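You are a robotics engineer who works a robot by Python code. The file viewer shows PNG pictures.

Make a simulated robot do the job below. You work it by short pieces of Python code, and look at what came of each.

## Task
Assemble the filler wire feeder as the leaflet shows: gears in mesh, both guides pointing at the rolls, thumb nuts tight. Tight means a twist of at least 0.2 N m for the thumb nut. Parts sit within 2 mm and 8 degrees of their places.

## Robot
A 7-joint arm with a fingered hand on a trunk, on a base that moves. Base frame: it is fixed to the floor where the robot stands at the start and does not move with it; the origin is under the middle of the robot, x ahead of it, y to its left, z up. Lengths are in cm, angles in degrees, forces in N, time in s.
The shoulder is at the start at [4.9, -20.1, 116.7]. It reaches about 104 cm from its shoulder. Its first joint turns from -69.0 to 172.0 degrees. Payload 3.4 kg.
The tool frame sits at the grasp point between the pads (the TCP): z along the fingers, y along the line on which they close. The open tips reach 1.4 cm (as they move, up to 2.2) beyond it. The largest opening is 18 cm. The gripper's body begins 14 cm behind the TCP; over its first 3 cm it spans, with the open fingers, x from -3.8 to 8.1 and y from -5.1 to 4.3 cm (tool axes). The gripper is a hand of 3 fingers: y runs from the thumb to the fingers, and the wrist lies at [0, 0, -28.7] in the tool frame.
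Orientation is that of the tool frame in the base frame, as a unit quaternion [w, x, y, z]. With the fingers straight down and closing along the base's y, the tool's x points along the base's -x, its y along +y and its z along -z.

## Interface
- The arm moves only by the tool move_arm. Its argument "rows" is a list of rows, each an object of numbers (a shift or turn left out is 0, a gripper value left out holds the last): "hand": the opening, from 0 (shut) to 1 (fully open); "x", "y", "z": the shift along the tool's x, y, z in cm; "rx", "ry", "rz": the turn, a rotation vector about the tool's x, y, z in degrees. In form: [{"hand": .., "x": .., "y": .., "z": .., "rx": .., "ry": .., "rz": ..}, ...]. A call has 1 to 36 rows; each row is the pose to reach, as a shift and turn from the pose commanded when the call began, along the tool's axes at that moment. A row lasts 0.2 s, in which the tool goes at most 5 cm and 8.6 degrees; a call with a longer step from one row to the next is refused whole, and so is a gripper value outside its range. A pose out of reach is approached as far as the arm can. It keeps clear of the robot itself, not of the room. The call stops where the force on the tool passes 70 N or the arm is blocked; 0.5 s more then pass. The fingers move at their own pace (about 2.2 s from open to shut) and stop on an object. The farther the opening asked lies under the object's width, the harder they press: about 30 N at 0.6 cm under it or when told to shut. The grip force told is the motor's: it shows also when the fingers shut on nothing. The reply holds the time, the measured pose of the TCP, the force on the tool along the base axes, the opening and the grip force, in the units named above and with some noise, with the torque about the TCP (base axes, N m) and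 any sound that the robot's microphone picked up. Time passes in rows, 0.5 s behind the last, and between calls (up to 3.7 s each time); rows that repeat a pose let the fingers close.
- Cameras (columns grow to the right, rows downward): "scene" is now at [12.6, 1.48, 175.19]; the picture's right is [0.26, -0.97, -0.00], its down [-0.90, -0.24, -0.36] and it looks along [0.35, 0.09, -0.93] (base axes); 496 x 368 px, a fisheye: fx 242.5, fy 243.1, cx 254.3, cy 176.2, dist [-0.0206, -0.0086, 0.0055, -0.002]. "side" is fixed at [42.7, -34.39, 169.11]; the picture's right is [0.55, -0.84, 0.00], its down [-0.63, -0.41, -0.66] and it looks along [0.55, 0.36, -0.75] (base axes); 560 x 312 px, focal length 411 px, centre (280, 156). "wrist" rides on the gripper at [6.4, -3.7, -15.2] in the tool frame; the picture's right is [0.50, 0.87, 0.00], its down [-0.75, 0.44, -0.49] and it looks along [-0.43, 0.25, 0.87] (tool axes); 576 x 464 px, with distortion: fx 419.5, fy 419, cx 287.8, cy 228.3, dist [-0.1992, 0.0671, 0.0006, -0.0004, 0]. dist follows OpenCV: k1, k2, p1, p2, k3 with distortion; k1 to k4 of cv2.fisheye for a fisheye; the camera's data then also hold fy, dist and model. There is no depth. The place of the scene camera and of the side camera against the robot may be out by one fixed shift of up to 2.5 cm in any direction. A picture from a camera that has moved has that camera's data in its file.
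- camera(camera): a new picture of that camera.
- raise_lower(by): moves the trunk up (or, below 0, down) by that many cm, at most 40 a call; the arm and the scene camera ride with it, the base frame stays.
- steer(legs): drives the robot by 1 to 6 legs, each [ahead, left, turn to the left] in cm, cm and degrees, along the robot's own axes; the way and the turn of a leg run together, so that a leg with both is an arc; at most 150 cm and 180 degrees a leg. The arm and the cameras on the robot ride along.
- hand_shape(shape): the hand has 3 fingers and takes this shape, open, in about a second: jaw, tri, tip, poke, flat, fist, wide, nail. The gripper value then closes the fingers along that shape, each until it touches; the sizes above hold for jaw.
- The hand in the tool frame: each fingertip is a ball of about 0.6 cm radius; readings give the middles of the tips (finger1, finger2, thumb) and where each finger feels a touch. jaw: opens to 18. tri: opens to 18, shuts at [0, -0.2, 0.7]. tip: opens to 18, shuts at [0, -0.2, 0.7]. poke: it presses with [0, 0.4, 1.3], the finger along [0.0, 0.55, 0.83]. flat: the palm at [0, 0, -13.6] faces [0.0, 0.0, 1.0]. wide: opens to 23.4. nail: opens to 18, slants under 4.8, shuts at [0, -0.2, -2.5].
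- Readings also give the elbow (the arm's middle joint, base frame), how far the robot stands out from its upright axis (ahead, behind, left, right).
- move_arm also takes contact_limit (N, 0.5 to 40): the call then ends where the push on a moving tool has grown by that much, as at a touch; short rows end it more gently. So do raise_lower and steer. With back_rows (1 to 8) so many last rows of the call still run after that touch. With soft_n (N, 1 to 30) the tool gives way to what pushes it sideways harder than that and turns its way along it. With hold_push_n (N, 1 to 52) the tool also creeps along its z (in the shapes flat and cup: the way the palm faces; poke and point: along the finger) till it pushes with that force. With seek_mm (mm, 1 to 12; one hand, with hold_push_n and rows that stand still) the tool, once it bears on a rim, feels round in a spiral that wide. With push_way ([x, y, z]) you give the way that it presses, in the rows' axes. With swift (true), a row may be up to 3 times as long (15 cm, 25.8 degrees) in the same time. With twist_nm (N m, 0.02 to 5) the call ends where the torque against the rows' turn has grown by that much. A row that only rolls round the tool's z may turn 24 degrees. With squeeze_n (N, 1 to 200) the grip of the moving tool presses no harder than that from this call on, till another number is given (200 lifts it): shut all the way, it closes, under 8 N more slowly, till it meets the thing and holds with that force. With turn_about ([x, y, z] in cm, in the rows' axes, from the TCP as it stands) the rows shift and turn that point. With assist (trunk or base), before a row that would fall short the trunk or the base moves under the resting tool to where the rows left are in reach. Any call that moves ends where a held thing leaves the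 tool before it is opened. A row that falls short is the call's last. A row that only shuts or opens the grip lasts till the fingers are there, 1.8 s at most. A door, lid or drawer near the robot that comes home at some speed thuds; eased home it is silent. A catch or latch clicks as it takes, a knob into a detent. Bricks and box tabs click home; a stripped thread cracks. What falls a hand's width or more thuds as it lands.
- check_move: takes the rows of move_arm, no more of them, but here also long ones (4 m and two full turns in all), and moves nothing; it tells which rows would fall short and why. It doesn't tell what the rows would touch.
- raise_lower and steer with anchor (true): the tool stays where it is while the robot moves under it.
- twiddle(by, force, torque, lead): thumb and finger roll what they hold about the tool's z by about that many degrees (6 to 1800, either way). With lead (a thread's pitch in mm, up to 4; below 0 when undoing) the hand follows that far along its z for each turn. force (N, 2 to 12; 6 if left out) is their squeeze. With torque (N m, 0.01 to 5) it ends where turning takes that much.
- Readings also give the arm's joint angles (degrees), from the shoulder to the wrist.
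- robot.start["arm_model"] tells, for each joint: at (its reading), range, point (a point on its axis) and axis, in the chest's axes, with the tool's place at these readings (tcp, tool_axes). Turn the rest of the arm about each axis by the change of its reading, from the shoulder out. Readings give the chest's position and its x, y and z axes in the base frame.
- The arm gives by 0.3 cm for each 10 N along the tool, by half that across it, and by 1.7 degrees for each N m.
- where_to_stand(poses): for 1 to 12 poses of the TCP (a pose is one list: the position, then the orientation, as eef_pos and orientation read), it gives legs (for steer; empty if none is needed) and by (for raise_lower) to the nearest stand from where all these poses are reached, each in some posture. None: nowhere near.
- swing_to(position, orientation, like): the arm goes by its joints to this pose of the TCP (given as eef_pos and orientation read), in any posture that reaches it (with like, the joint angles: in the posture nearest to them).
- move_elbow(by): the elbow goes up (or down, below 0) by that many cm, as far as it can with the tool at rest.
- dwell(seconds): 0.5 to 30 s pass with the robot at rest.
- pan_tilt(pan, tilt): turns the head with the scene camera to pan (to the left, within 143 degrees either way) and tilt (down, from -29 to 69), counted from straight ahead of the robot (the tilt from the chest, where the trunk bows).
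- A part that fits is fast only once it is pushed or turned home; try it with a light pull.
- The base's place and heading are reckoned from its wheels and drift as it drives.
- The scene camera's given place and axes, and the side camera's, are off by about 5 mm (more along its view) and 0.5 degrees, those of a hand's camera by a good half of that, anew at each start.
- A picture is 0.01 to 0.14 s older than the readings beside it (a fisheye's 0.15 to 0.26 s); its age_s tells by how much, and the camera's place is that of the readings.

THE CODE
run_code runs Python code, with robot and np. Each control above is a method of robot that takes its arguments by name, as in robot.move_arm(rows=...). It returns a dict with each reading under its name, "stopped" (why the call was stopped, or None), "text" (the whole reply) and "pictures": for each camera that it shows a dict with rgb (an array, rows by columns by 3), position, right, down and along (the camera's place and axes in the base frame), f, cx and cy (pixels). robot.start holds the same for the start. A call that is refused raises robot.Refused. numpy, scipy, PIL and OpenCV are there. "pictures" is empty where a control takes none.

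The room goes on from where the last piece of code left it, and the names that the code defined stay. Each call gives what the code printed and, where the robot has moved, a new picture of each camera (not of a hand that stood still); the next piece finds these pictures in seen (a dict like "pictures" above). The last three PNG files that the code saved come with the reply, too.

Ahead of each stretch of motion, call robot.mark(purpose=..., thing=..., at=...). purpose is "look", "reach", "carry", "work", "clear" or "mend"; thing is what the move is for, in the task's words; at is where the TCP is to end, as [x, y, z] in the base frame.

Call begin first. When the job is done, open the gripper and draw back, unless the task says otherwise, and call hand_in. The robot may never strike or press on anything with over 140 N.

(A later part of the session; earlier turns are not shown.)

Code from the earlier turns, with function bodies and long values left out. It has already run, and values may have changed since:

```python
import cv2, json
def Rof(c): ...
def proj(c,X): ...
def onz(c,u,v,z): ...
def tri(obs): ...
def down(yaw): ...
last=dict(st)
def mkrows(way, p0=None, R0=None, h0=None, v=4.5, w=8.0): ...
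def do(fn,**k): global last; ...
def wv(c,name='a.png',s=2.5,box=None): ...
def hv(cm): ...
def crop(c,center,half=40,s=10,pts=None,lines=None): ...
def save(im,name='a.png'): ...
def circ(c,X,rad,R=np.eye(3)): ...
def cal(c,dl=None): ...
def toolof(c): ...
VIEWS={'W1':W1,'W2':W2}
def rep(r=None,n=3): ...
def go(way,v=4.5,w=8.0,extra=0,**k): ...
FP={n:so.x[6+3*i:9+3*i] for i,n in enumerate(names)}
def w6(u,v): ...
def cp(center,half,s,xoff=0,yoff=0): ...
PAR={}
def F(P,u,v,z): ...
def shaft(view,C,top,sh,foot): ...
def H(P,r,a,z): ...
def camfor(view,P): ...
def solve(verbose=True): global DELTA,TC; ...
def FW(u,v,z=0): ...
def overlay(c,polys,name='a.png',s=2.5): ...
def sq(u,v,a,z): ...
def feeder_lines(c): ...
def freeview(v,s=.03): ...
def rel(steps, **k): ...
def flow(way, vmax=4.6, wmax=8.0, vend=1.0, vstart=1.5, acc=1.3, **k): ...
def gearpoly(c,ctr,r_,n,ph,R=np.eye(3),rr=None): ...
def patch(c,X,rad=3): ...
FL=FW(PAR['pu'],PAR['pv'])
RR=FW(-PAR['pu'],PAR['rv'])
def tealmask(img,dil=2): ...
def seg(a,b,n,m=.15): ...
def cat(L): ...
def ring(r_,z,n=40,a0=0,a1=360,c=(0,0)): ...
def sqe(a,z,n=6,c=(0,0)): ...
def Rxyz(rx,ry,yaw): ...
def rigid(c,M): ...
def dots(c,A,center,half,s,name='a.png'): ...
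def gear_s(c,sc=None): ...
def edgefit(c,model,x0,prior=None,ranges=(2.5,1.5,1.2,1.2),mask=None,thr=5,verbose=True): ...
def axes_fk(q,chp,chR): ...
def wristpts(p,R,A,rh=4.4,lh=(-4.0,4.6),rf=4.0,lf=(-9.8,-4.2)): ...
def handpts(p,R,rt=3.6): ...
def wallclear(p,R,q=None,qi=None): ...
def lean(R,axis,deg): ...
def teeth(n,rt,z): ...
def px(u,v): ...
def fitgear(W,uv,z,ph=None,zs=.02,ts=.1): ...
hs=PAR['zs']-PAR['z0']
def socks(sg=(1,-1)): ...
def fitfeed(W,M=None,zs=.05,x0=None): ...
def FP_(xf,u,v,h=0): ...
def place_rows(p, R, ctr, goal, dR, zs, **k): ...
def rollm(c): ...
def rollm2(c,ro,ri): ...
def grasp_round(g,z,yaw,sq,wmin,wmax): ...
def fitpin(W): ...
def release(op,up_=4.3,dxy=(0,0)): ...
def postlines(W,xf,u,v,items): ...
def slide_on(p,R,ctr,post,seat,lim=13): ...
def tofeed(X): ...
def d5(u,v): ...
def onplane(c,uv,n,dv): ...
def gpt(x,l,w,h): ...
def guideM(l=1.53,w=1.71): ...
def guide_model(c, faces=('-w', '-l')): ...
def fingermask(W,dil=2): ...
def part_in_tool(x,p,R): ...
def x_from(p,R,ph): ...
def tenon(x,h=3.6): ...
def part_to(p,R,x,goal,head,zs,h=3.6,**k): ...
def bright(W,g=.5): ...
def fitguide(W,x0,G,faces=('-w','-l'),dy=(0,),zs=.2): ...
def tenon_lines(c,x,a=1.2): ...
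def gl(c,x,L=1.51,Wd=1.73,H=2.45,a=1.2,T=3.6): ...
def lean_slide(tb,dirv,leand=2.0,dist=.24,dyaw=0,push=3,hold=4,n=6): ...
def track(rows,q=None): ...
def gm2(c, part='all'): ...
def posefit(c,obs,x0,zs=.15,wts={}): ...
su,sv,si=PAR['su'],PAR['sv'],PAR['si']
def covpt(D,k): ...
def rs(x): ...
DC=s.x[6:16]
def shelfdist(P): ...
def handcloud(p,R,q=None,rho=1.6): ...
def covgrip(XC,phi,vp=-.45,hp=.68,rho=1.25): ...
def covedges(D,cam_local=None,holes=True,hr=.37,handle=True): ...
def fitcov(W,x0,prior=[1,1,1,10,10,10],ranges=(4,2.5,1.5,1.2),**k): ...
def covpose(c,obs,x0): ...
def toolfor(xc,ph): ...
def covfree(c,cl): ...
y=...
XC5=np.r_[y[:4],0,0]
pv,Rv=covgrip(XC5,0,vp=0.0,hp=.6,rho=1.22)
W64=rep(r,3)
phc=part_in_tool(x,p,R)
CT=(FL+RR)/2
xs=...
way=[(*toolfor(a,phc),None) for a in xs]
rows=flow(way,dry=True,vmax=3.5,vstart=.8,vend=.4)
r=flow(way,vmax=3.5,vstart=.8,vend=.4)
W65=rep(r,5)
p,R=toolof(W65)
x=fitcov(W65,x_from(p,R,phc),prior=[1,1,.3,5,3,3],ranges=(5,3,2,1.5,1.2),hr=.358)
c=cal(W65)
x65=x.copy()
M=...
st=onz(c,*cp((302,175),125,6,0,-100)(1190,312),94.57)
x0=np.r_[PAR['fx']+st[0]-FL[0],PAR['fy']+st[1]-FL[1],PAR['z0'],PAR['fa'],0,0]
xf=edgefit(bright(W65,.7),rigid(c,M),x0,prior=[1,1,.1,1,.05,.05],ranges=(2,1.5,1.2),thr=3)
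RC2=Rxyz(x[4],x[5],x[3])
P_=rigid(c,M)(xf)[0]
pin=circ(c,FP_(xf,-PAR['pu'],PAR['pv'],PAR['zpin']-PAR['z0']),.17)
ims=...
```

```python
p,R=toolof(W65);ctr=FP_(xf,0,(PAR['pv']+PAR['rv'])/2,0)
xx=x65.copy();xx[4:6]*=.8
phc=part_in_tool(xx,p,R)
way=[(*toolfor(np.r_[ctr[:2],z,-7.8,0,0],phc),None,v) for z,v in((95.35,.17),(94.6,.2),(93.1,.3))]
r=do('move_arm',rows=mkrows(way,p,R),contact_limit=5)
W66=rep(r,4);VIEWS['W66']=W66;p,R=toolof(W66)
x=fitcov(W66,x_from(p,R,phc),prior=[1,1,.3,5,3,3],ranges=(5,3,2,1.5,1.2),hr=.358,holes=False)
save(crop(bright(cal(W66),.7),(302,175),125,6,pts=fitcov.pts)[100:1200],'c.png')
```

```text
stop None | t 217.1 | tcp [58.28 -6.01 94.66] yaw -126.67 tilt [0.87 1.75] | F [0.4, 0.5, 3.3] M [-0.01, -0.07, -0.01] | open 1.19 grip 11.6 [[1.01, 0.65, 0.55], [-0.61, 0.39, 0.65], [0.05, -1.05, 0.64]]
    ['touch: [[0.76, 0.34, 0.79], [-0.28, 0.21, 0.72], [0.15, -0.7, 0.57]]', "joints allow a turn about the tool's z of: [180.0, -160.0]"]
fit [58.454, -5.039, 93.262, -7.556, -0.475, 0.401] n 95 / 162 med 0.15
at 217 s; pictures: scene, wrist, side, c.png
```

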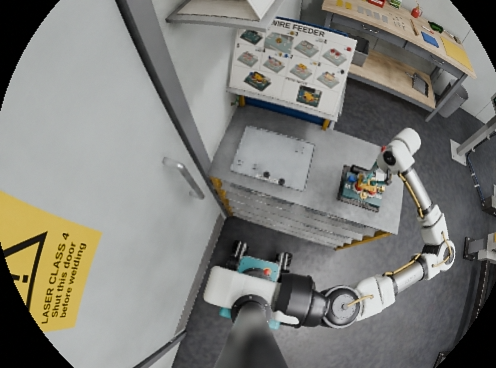

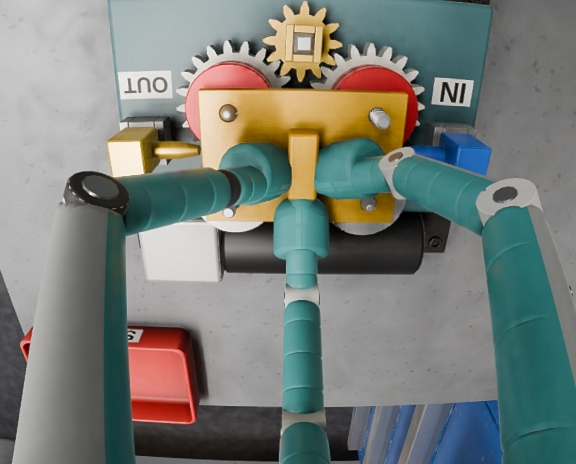

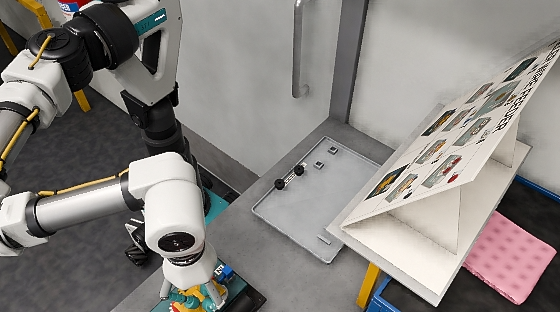

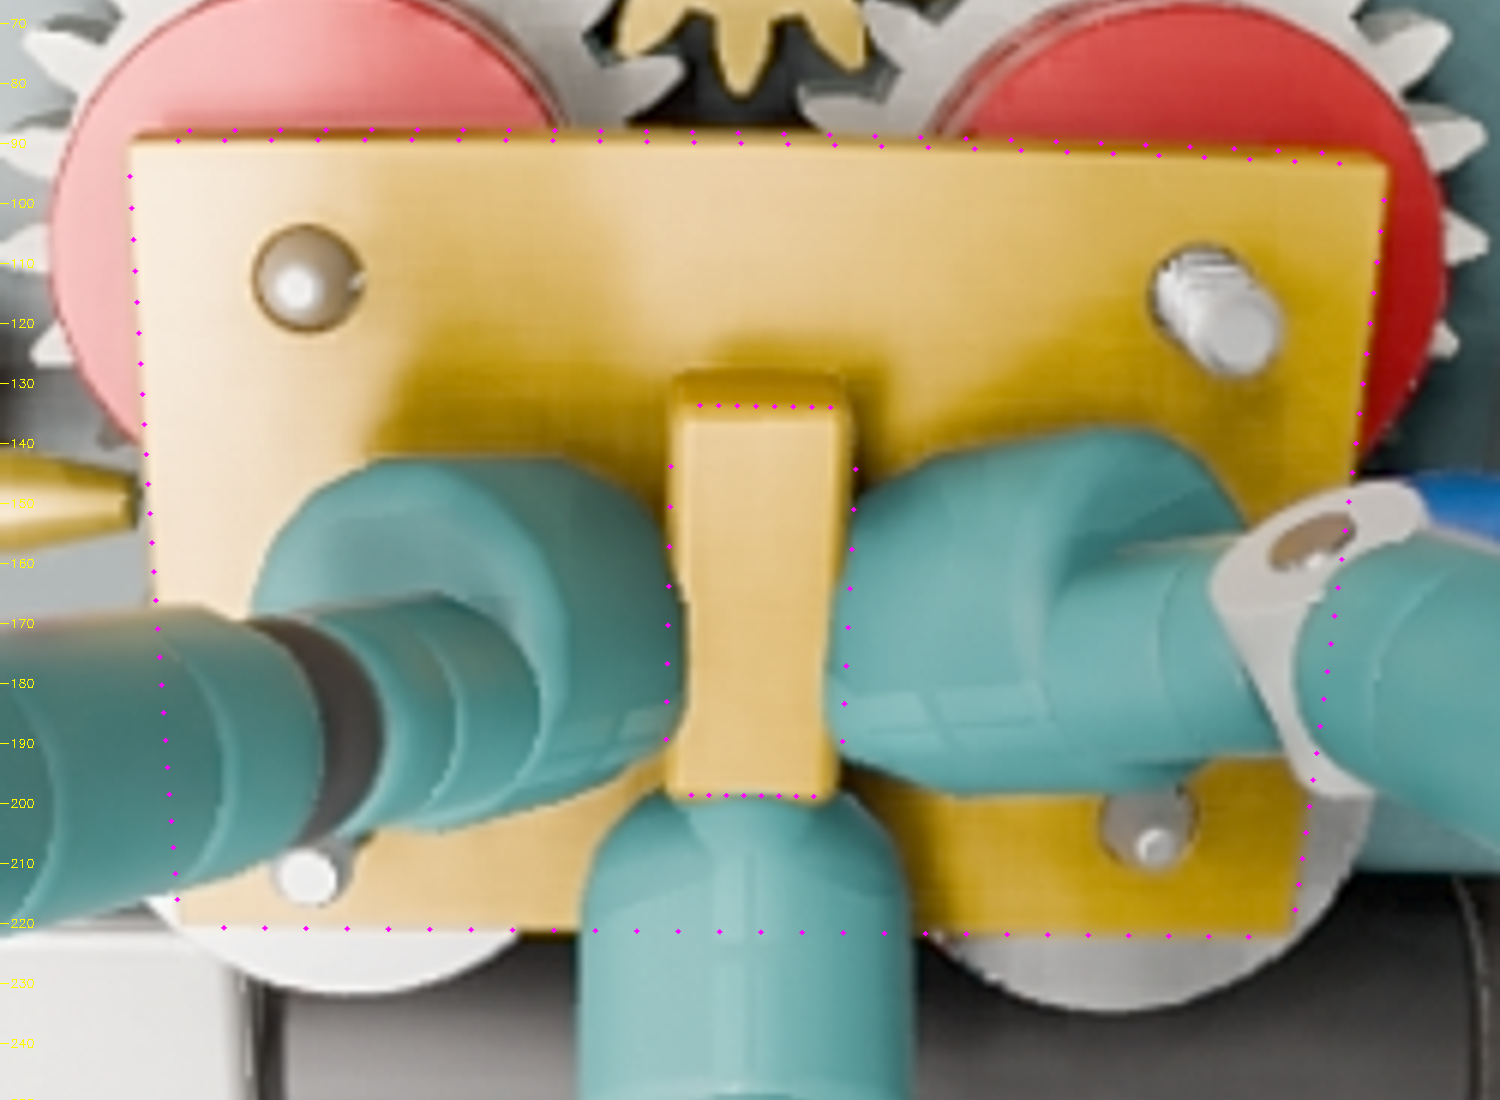

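```python
robot.mark(purpose='clear',thing='cover',at=[58.3,-5.9,98.4])
r=rel([(0,0,.1,0,hv(2.3),1),(0,0,.9,0,hv(2.3),.8),(0,.1,3.8,0,hv(3.0),1.5)])
W67=rep(r,5);VIEWS['W67']=W67
x=fitcov(W67,x,prior=[1,1,.3,5,3,3],ranges=(5,3,2,1.5,1.2),hr=.358,holes=False)
c=cal(W67);xf=edgefit(bright(W67,.7),rigid(c,M),xf,prior=[1,1,.2,1,.05,.05],ranges=(4,2,1.5,1.2),thr=3)
print('cover top over deck',x[2]-xf[2])
wv(W67,'d.png')
ims=[]
for nm in('nut1','nut2'):
  Cc=np.r_[FP[nm][:2],88.0]
  for k,Wv in VIEWS.items():
    cc=cal(Wv);Xc=Rof(cc)@(Cc-cc['position'])
    if Xc[2]<=0 or np.hypot(Xc[0],Xc[1])/Xc[2]>1.0 or np.linalg.norm(Xc)>40: continue
    uv=proj(cc,Cc)[0]
    if 10<uv[0]<566 and 10<uv[1]<454 and not fingermask(Wv)[int(uv[1]),int(uv[0])]:
        im=crop(bright(cc,.5),uv,40,5);cv2.putText(im,nm+k+' %.0f'%np.linalg.norm(Xc),(10,390),0,.8,(255,0,0),2);ims.append(im)
while len(ims)%4: ims.append(ims[0]*0)
save(np.vstack([np.hstack(ims[i:i+4]) for i in range(0,len(ims),4)]),'b.png')
```

```text
stop None | t 218.6 | tcp [58.29 -5.93 98.48] yaw -126.60 tilt [0.91 1.85] | F [-0.3, -0.4, 0.0] M [-0.04, 0.07, 0.03] | open 3.13 grip 0.2 [[1.85, 1.11, 0.66], [-1.81, 0.93, 0.7], [-0.02, -2.12, 0.76]]
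    ["joints allow a turn about the tool's z of: [180.0, -160.0]"]
fit [58.425, -4.942, 93.361, -7.199, -0.802, -0.668] n 122 / 162 med 0.22
fit [59.06, -0.361, 90.106, -7.733, 0.006, 0.026] n 70 / 72 med 0.10
cover top over deck 3.2551543270621863
at 219 s; pictures: scene, wrist, side, d.png, b.png
```

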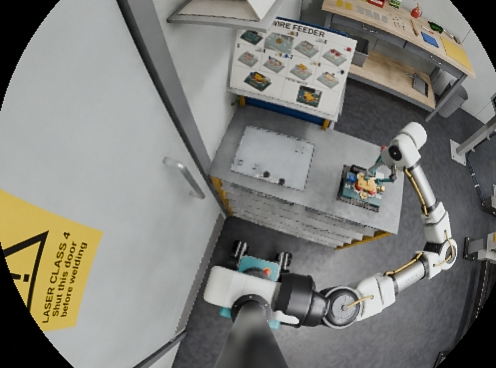

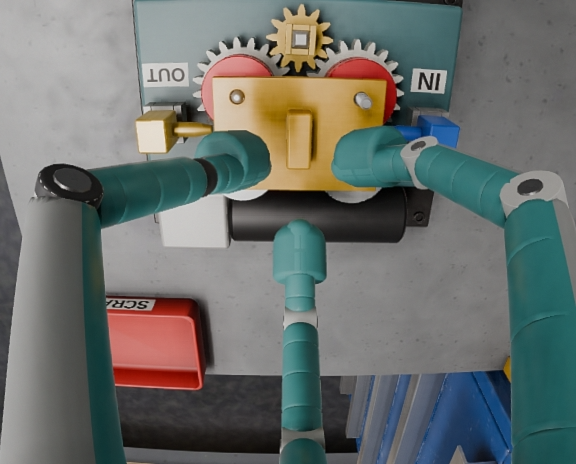

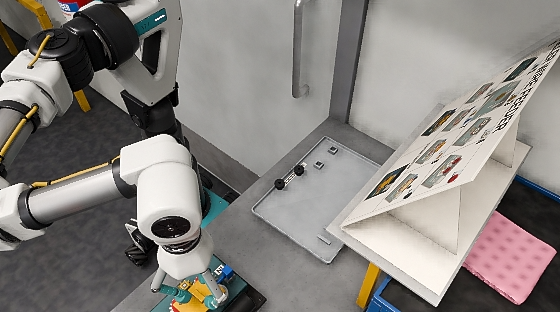

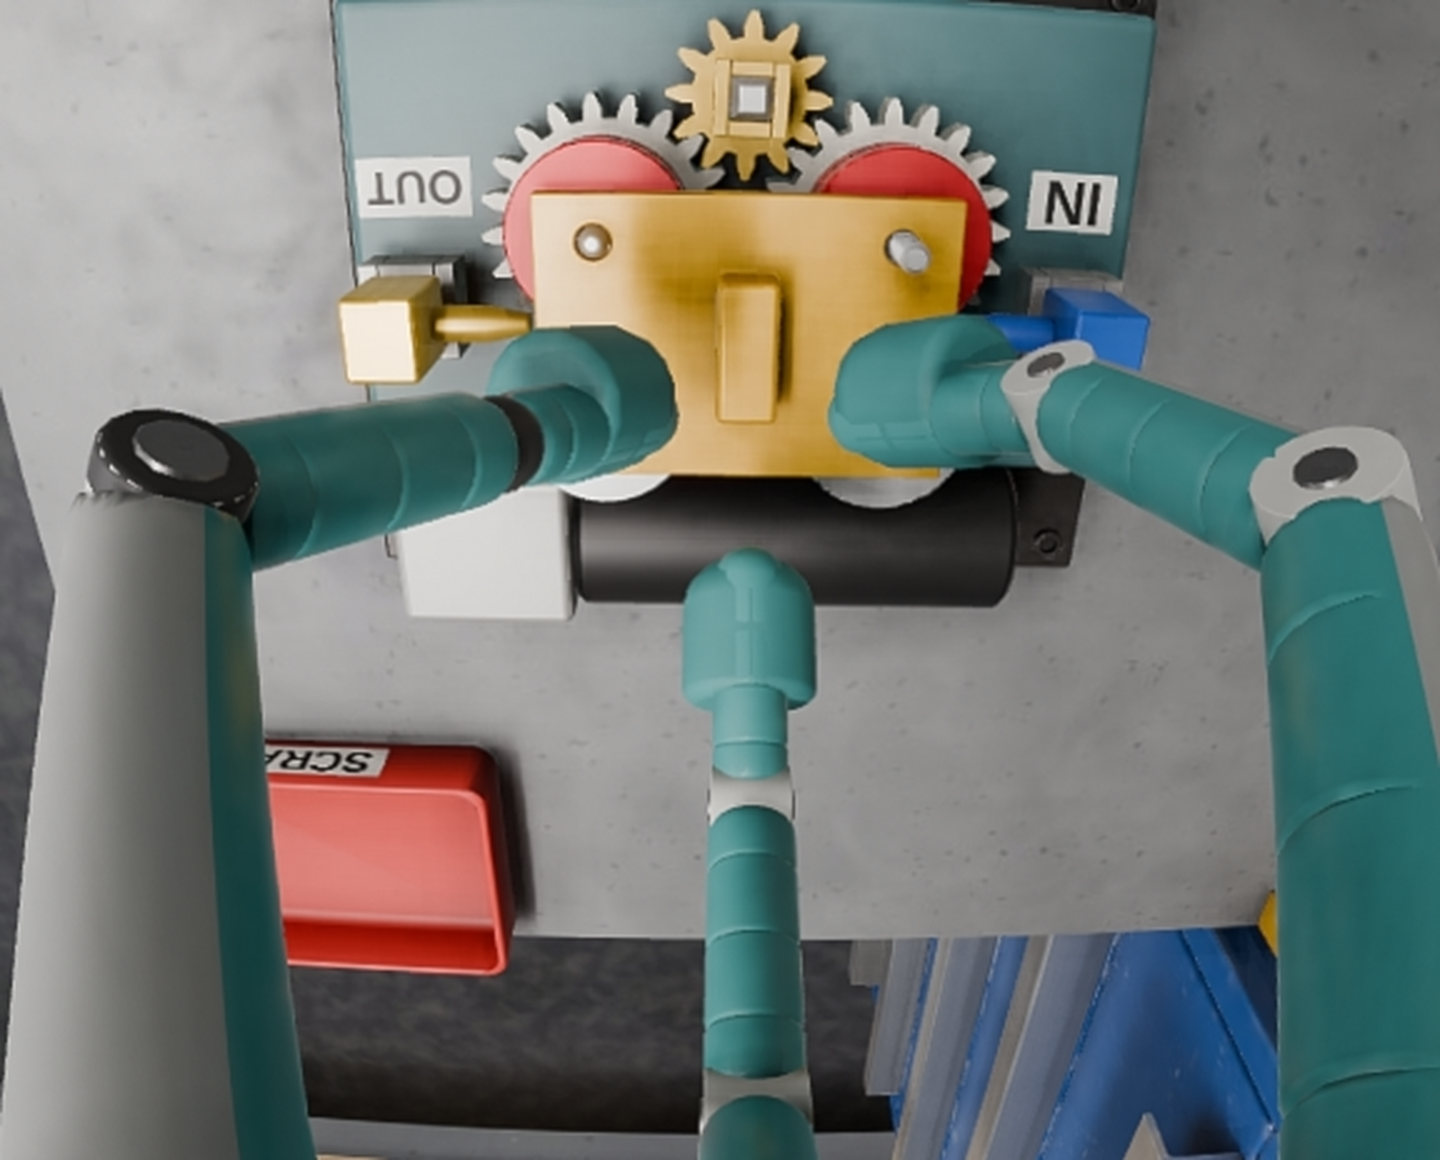

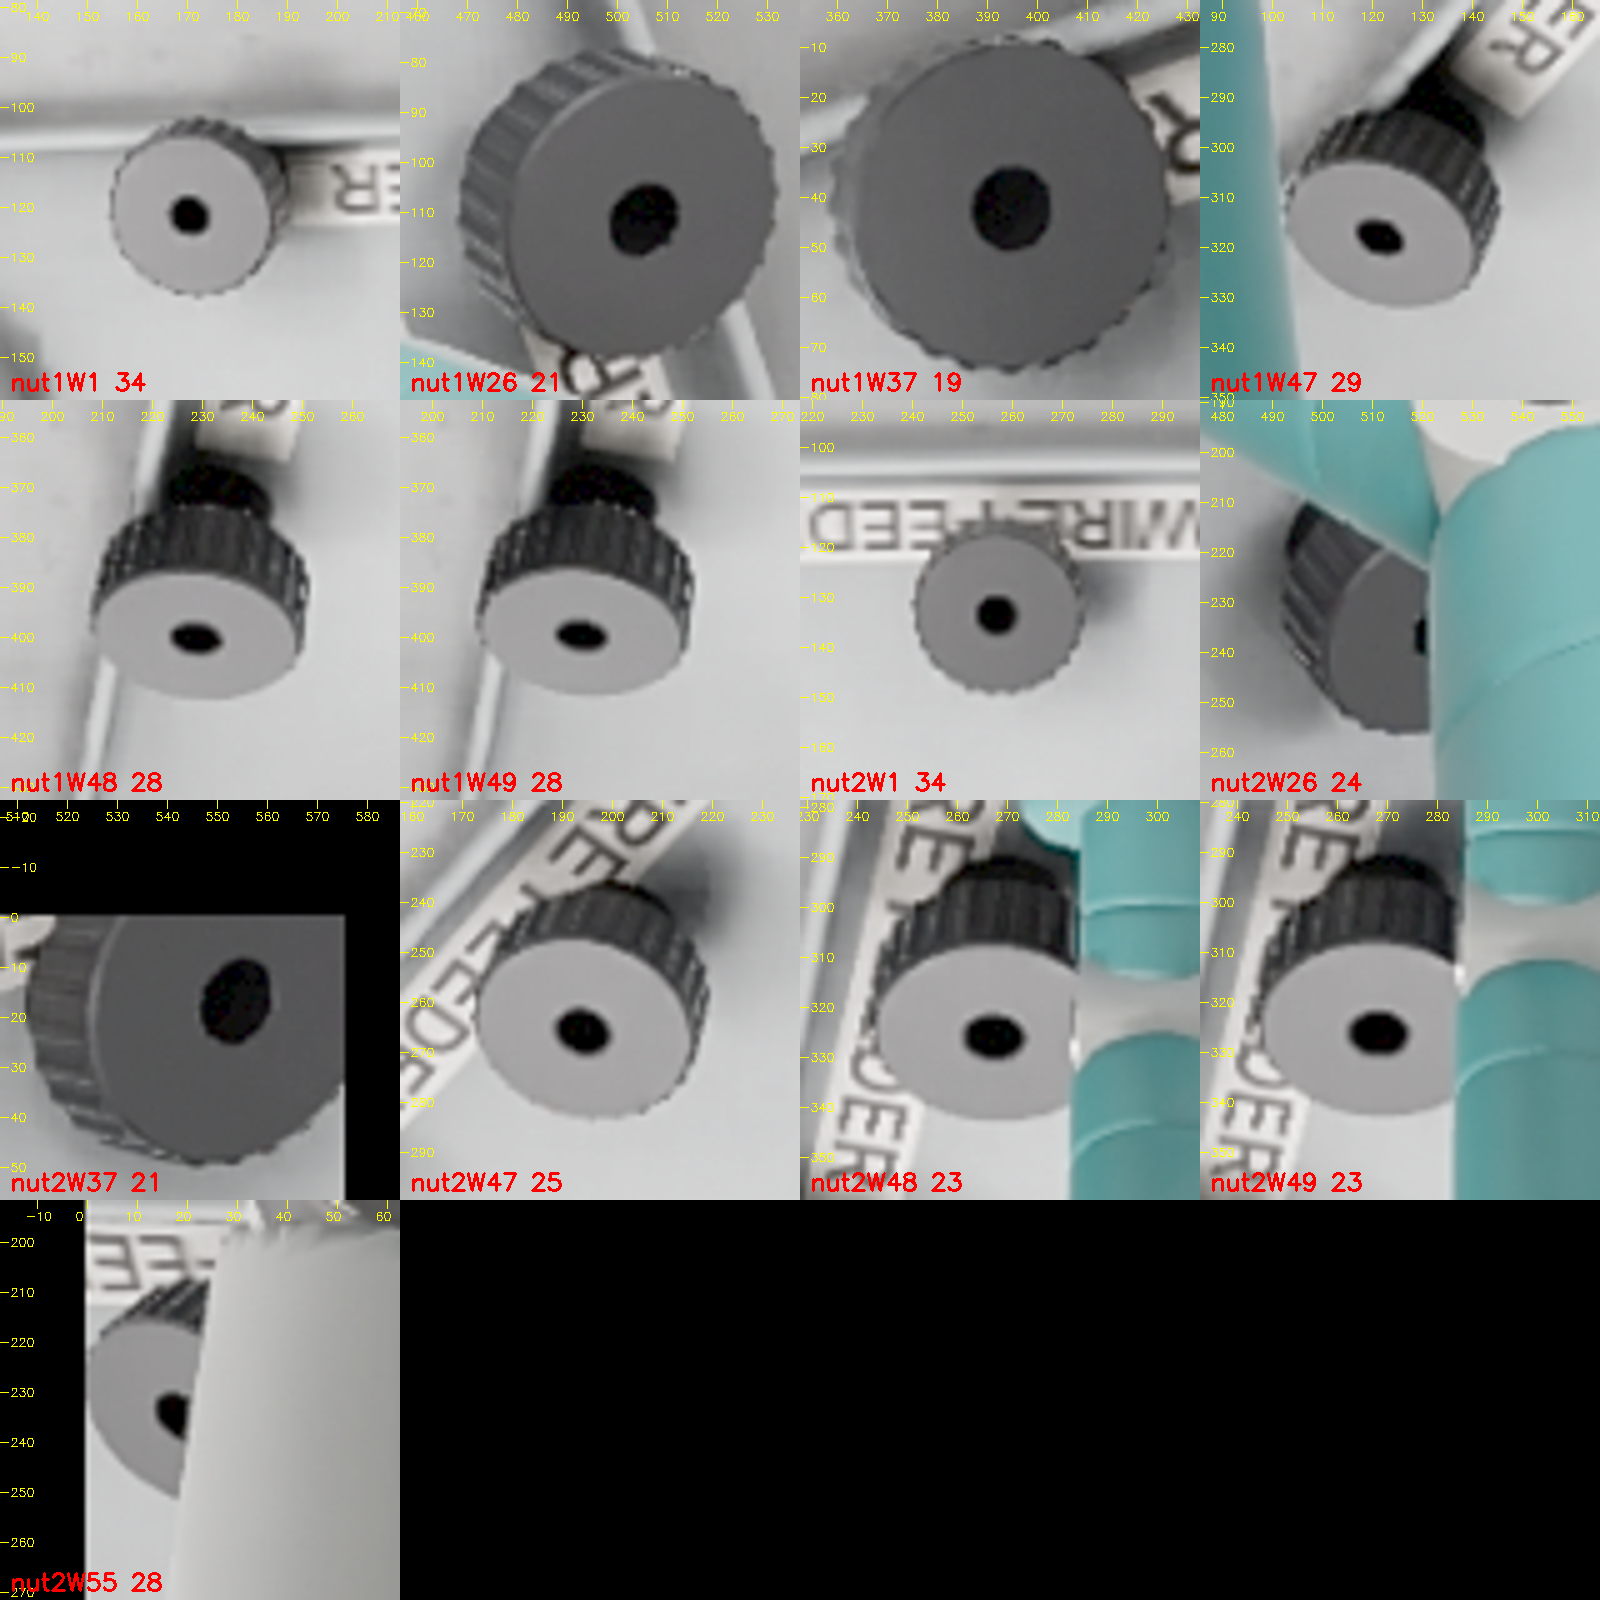

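```python
def hole_px(W,uv,rad=14):
    g=W['rgb'].astype(float).mean(2);u0,v0=int(round(uv[0])),int(round(uv[1]))
    sub=g[max(v0-rad,0):v0+rad+1,u0-rad:u0+rad+1];yy,xx=np.mgrid[max(v0-rad,0):v0+rad+1,u0-rad:u0+rad+1]
    m=np.hypot(xx-uv[0],yy-uv[1])<rad;hi=np.percentile(sub[m],80);lo=sub[m].min()
    w=np.clip((hi-sub)/(hi-lo),0,1);w=np.where(w>.25,w,0)*m
    return np.array([(w*xx).sum(),(w*yy).sum()])/w.sum()
NP={}
for nm,obs in dict(nut1={'W1':(170.3,121.6),'W26':(505.5,111.5),'W37':(395,42),'W47':(121.5,318),'W48':(228.7,400.2)},nut2={'W1':(257,133.6),'W37':(553.7,17),'W47':(194,266),'W48':(267.3,326)}).items():
    o=[(cal(VIEWS[k]),*hole_px(VIEWS[k],uv,11 if k in('W37','W26') else 8)) for k,uv in obs.items()]
    NP[nm],e=tri(o);print(nm,NP[nm],e)
def nutm(c,a0=None):
    def f(x):
        o=x[:3];rh,hh,rn,H=x[3:7];d=c['position']-o;a=np.degrees(np.arctan2(d[1],d[0]))
        M=cat([ring(rh,0,40),ring(rh+.03,-hh,24,a-70,a+70),ring(rn,-H,14,a-60,a+60),ring(x[7],0,16)])
        return proj(c,M[0]+o),proj(c,M[1]+o)
    return f
c=cal(VIEWS['W48'])
xn=edgefit(bright(VIEWS['W48'],.5),nutm(c),np.r_[NP['nut1'],1.3,1.1,.7,2.2,.3],prior=[.3,.3,.05,.2,.3,.2,.3,.1],ranges=(3,2,1.5,1.2))
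save(crop(bright(c,.45),(229,388),32,14,pts=nutm(c)(xn)[0]),'b.png')
```

```text
nut1 [93.23 -0.94 88.67] [1.0, 1.6, 1.5, 0.7, 1.4]
nut2 [99.71 -2.75 88.62] [1.0, 0.3, 0.8, 1.0]
fit [93.356, -0.943, 88.66, 1.244, 1.04, 0.703, 2.195, 0.29] n 89 / 94 med 0.08
at 219 s; pictures: b.png
```

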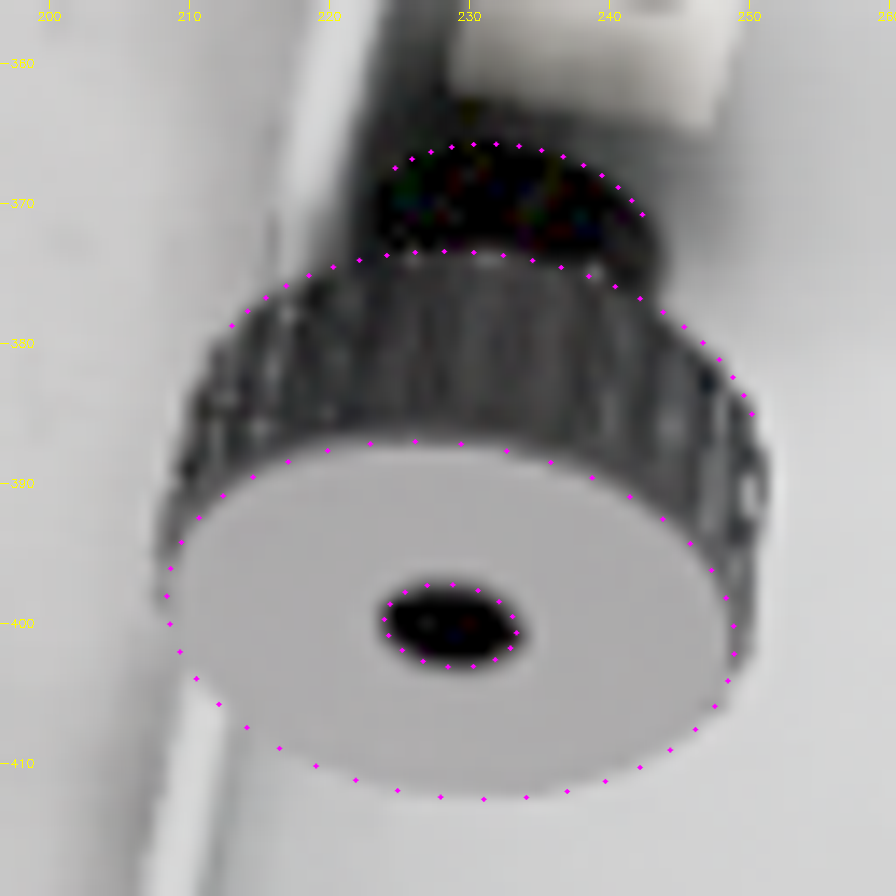

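```python
N1=NP['nut1'].copy();N2=NP['nut2'].copy()
robot.mark(purpose='reach',thing='first thumb nut',at=[93.25,-0.95,88.9])
r=do('hand_shape',shape='tip');print(r['text'])
way=[((66,-4.8,99.0),-115,hv(4.0)),((87,-1.6,96),-72,hv(4.0)),((N1[0],N1[1],92.0),-66,hv(4.0))]
rows=flow(way,dry=True,vend=.6);print(len(rows),robot.check_move(rows=rows)['text'])
r=flow(way,vend=.6)
W68=rep(r,4);VIEWS['W68']=W68
wv(W68,'d.png')
```

```text
time_s: 219.5
eef_pos: [58.24, -5.94, 98.39]
orientation: [-0.011, 0.893, 0.449, 0.014]
contact_force: [-0.2, 0.4, 1.1]
moment: [-0.01, 0.0, 0.01]
opening: 17.97
finger_force: 0.1
shape: tip
fingertips: [[8.26, 4.78, 0.8], [-8.27, 4.87, 0.84], [0.02, -9.55, 0.89]]
joint angles: [86.5, 64.8, -68.9, 113.5, 94.7, -105.3, -8.2]
elbow: [41.1, 24.98, 118.93]
trunk travel left (down, up): [-30.5, 23.7]
robot x, y, heading: [96.24, 44.12, -93.6]
stands out: [62.8, 28.4, 27.0, 62.2]
chest position: [95.52, 41.96, 120.06]
chest axes: [[-0.0665, -0.9954, -0.0689], [0.9977, -0.0671, 0.0053], [-0.0099, -0.0684, 0.9976]]
head pan, tilt: [14.9, 68.8]
stops so far: 1
14 every row is in reach
fingertips at the last pose, as now bent (base frame): [[94.2, 8.5, 91.3], [100.9, -6.7, 91.3], [84.4, -4.9, 91.2]]
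stop None | t 222.9 | tcp [93.35 -1.09 92.23] yaw -66.57 tilt [0.19 0.26] | F [0.1, -0.5, 0.3] M [0.02, 0.0, -0.05] | open 3.93 grip 0.1 [[2.21, 1.29, 0.83], [-2.42, 1.25, 0.69], [0.02, -2.62, 0.66]]
    ["joints allow a turn about the tool's z of: [190.0, -150.0]"]
at 223 s; pictures: scene, wrist, side, d.png
```

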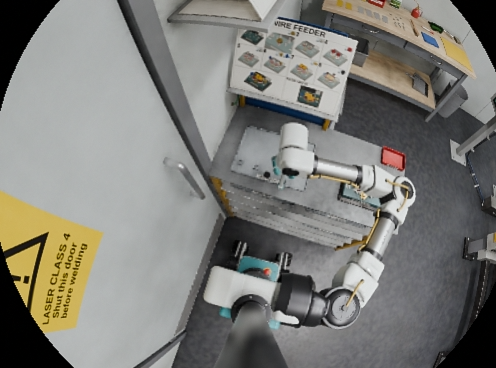

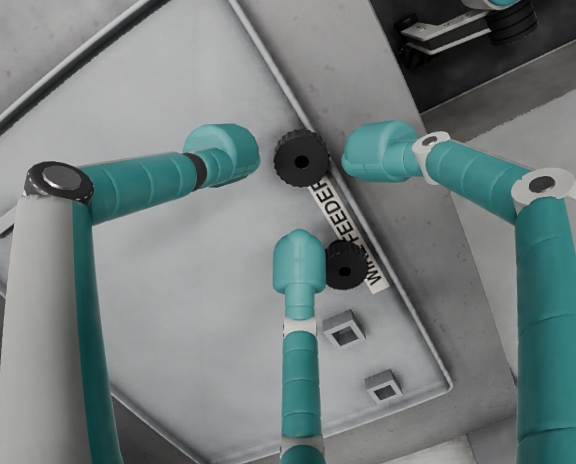

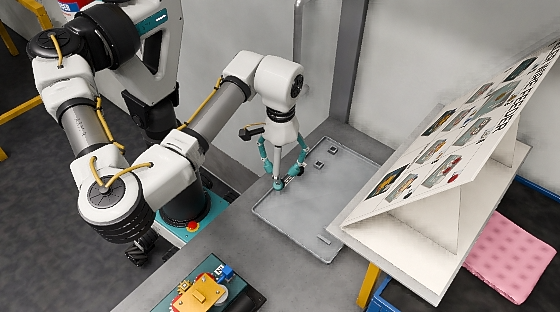

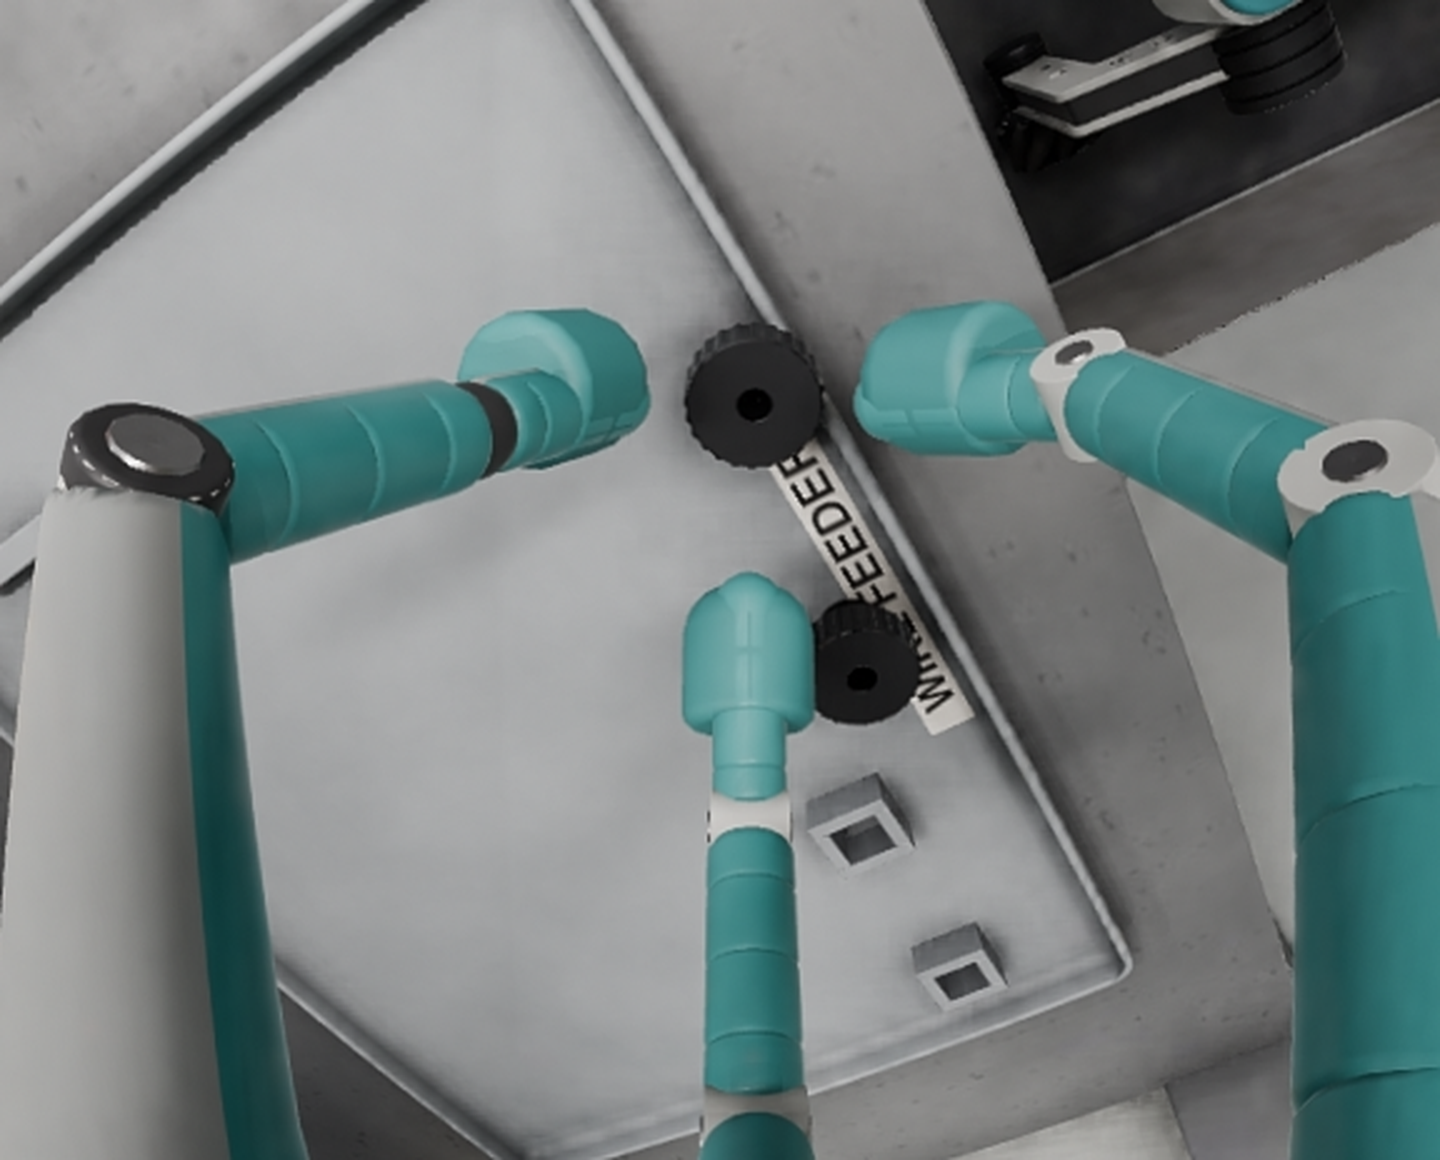

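```python
c=cal(W68)
h1=hole_px(W68,px(755,403),10);h2=hole_px(W68,px(862,678),9)
n1=onz(c,*h1,88.65);n2=onz(c,*h2,88.65);print(n1,n2)
for nm,h_,obs in(('n1',h1,{'W37':(395,42),'W47':(121.5,318),'W48':(228.7,400.2),'W26':(505.5,111.5)}),('n2',h2,{'W37':(553.7,17),'W47':(194,266),'W48':(267.3,326)})):
    print(tri([(c,*h_)]+[(cal(VIEWS[k]),*hole_px(VIEWS[k],uv,11 if k in('W37','W26') else 8)) for k,uv in obs.items()]))
rim=[onz(c,*px(*uv),87.7) for uv in((660,140),(760,297),(880,505),(965,657),(1060,840))];print(np.round(rim,2))
k_=np.polyfit([r_[0] for r_ in rim],[r_[1] for r_ in rim],1);print([np.polyval(k_,n[0])-n[1] for n in(n1,n2)])
xn1=edgefit(bright(W68,.5),nutm(c),np.r_[n1,xn[3:]],prior=[.3,.3,.3,.02,.05,.001,.001,.02],ranges=(2,1.5,1.2))
save(crop(bright(c,.45),h1,40,11,pts=nutm(c)(xn1)[0]),'b.png')
```

```text
[93.36 -0.97 88.65] [99.89 -2.75 88.65]
(array([93.27, -0.93, 88.68]), [1.7, 2.5, 0.8, 1.2, 0.8])
(array([99.76, -2.72, 88.68]), [1.6, 2.5, 0.7, 0.9])
[[ 88.53   0.48  87.7 ]
 [ 91.97   0.21  87.7 ]
 [ 97.03  -0.32  87.7 ]
 [101.45  -0.79  87.7 ]
 [108.1   -1.6   87.7 ]]
[np.float64(0.9991136988015175), np.float64(2.0751900617465533)]
fit [93.289, -0.923, 88.917, 1.267, 1.006, 0.703, 2.195, 0.308] n 81 / 94 med 0.19
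at 223 s; pictures: b.png
```

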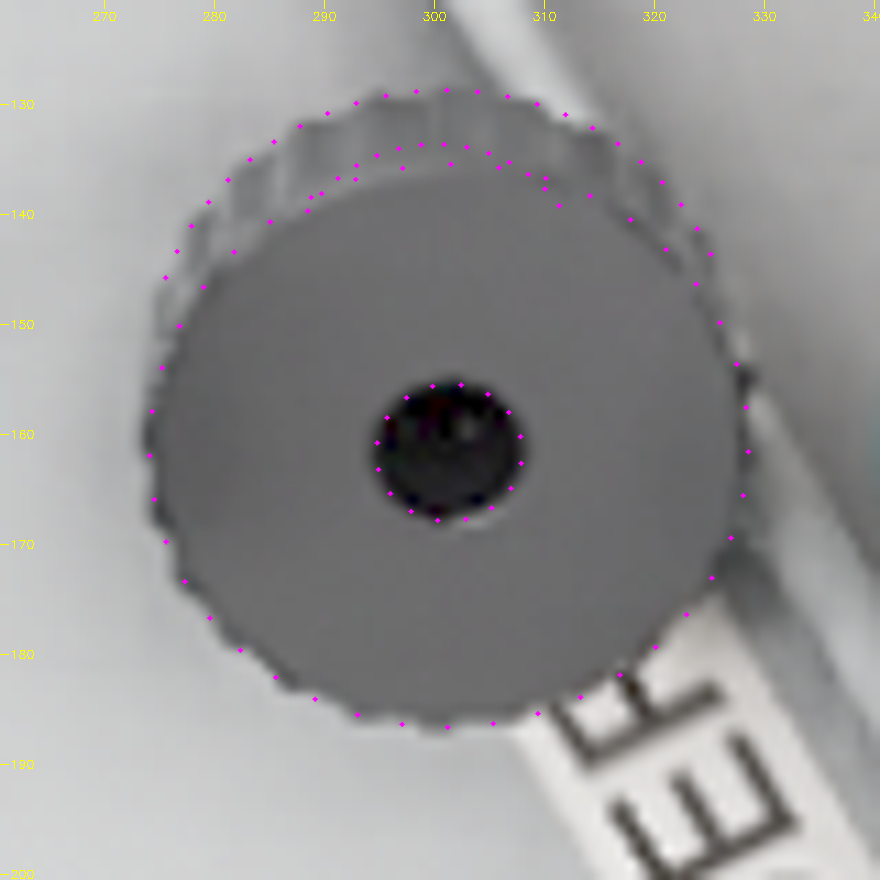

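```python
g=np.array([93.32,-0.95,88.98])
r=go([((g[0],g[1],90.0),down(-66.3),hv(3.8),.9),(g,down(-66.3),hv(3.8),.35)],contact_limit=3)
W=rep(r,2);c=cal(W);p,R=toolof(W)
hh_=hole_px(W,proj(c,np.r_[g[:2],88.7])[0],12);n=onz(c,*hh_,88.7);print('nut-tcp',n-p)
assert r['stopped'] is None and np.linalg.norm((n-p)[:2])<.25
r=do('move_arm',rows=[dict(hand=0.0),dict(hand=0.0)],squeeze_n=10)
W69=rep(r,3);VIEWS['W69']=W69
save(crop(bright(cal(W69),.5),(302,190),55,9),'b.png')
```

```text
stop None | t 224.9 | tcp [93.1  -0.9  88.76] yaw -66.19 tilt [0.17 0.3 ] | F [-0.4, 0.3, -0.5] M [0.02, 0.02, 0.0] | open 3.83 grip 0.1 [[2.21, 1.29, 0.83], [-2.12, 1.37, 0.65], [-0.01, -2.53, 0.81]]
    ["joints allow a turn about the tool's z of: [190.0, -150.0]"]
nut-tcp [ 0.09  0.02 -0.06]
stop None | t 226.2 | tcp [93.1  -0.91 88.77] yaw -66.21 tilt [0.19 0.26] | F [-0.2, 0.0, -0.2] M [0.0, -0.03, -0.05] | open 2.14 grip 7.1 [[1.43, 0.89, 0.69], [-1.37, 0.88, 0.75], [0.06, -1.59, 0.75]]
    ['mean force: [-0.25, 0.0, 0.25]', 'touch: [[1.18, 0.68, 0.69], [-1.16, 0.68, 0.65], [0.04, -1.04, 0.7]]', "joints allow a turn about the tool's z of: [190.0, -150.0]"]
at 226 s; pictures: scene, wrist, side, b.png
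```

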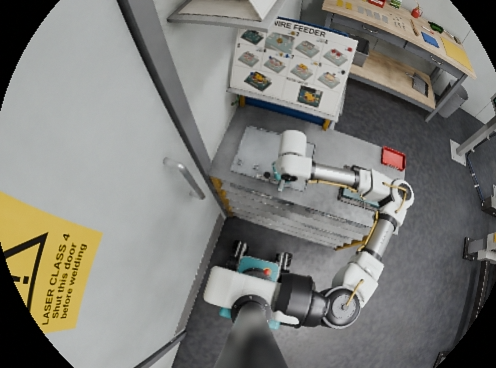

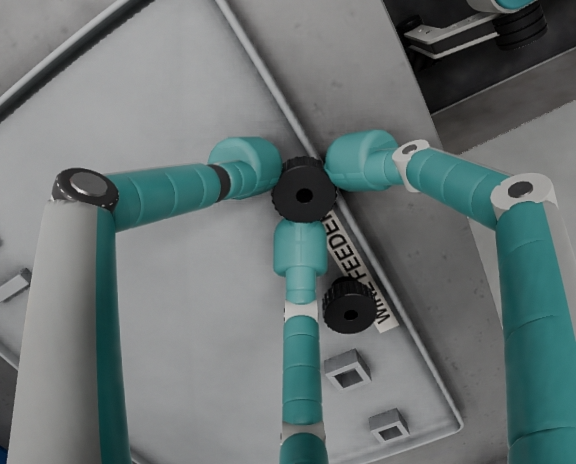

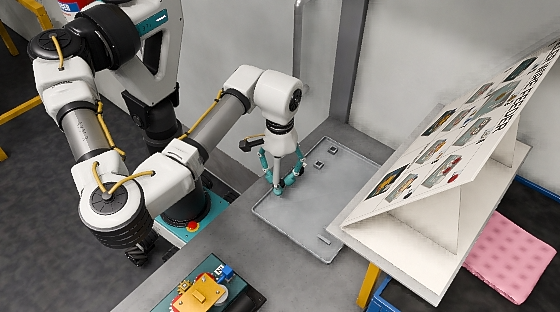

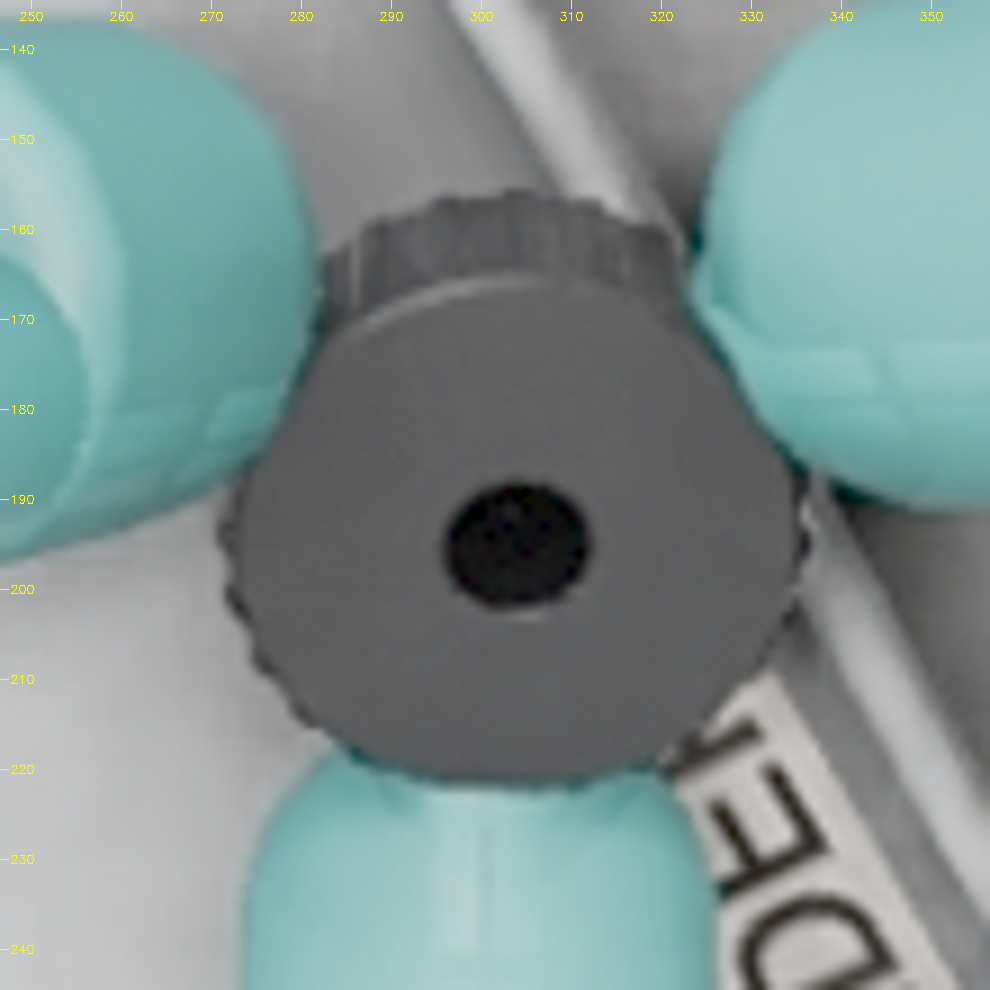

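```python
def nutpose(W,x0,zs=.15):
    c=cal(W)
    def f(x):
        R=Rxyz(x[4],x[5],0);d=c['position']-x[:3];a=np.degrees(np.arctan2(d[1],d[0]))
        M=cat([ring(1.25,0,14,a-28,a+28),ring(1.275,0,22,a+85,a+275),ring(1.297,-1.006,14,a-35,a+35),ring(.31,0,20)])
        return proj(c,M[0]@R.T+x[:3]),proj(c,M[1]@R.T+x[:3])
    x=edgefit(bright(W,.5),f,x0,prior=[1,1,zs,.001,4,4],ranges=(3,2,1.5,1.2),mask=fingermask(W,1),thr=3);nutpose.pts=f(x)[0];return x
p,R=toolof(W69);c=cal(W69)
xn0=nutpose(W69,np.r_[onz(c,*hole_px(W69,(304,195),12),88.7),0,0,0],zs=.08)
phn=part_in_tool(np.r_[xn0[:4],xn0[4]+1e-6,xn0[5]],p,R);print(phn[0])
robot.mark(purpose='carry',thing='first thumb nut',at=[61.64,-3.4,96.6])
Rf=down(24);pf=np.r_[FL[0],FL[1]-.03,94.57+2.2+.5]-Rf@phn[0]
way=[((92.6,-1.0,92.0),-62,None),((84,-1.6,97.3),-38,None),((66,-3.1,99.3),18,None),((pf[0]+.2,pf[1],98.6),24,None),(pf,24,None)]
rows=flow(way,dry=True,vstart=1,vend=.4);print(len(rows),robot.check_move(rows=rows)['text'])
r=flow(way,vstart=1,vend=.4)
W70=rep(r,5);VIEWS['W70']=W70
wv(W70,'d.png')
```

```text
fit [93.178, -0.85, 88.776, 0.0, -1.929, -0.686] n 61 / 70 med 0.20
[ 0.03  0.1  -0.  ]
17 every row is in reach
fingertips at the last pose, as now bent (base frame): [[60.0, -3.3, 96.8], [62.7, -2.1, 96.7], [62.4, -4.9, 96.8]]
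stop None | t 230.2 | tcp [61.81 -3.42 97.34] yaw 24.17 tilt [-0.15 -0.09] | F [-1.2, -0.2, -1.2] M [0.01, 0.01, 0.01] | open 2.14 grip 6.9 [[1.43, 0.89, 0.69], [-1.37, 0.88, 0.75], [-0.01, -1.62, 0.67]]
    ['touch: [[1.18, 0.72, 0.68], [-1.06, 0.68, 0.79], [-0.03, -1.17, 0.64]]', "joints allow a turn about the tool's z of: [320.0, -20.0]"]
at 230 s; pictures: scene, wrist, side, d.png
```

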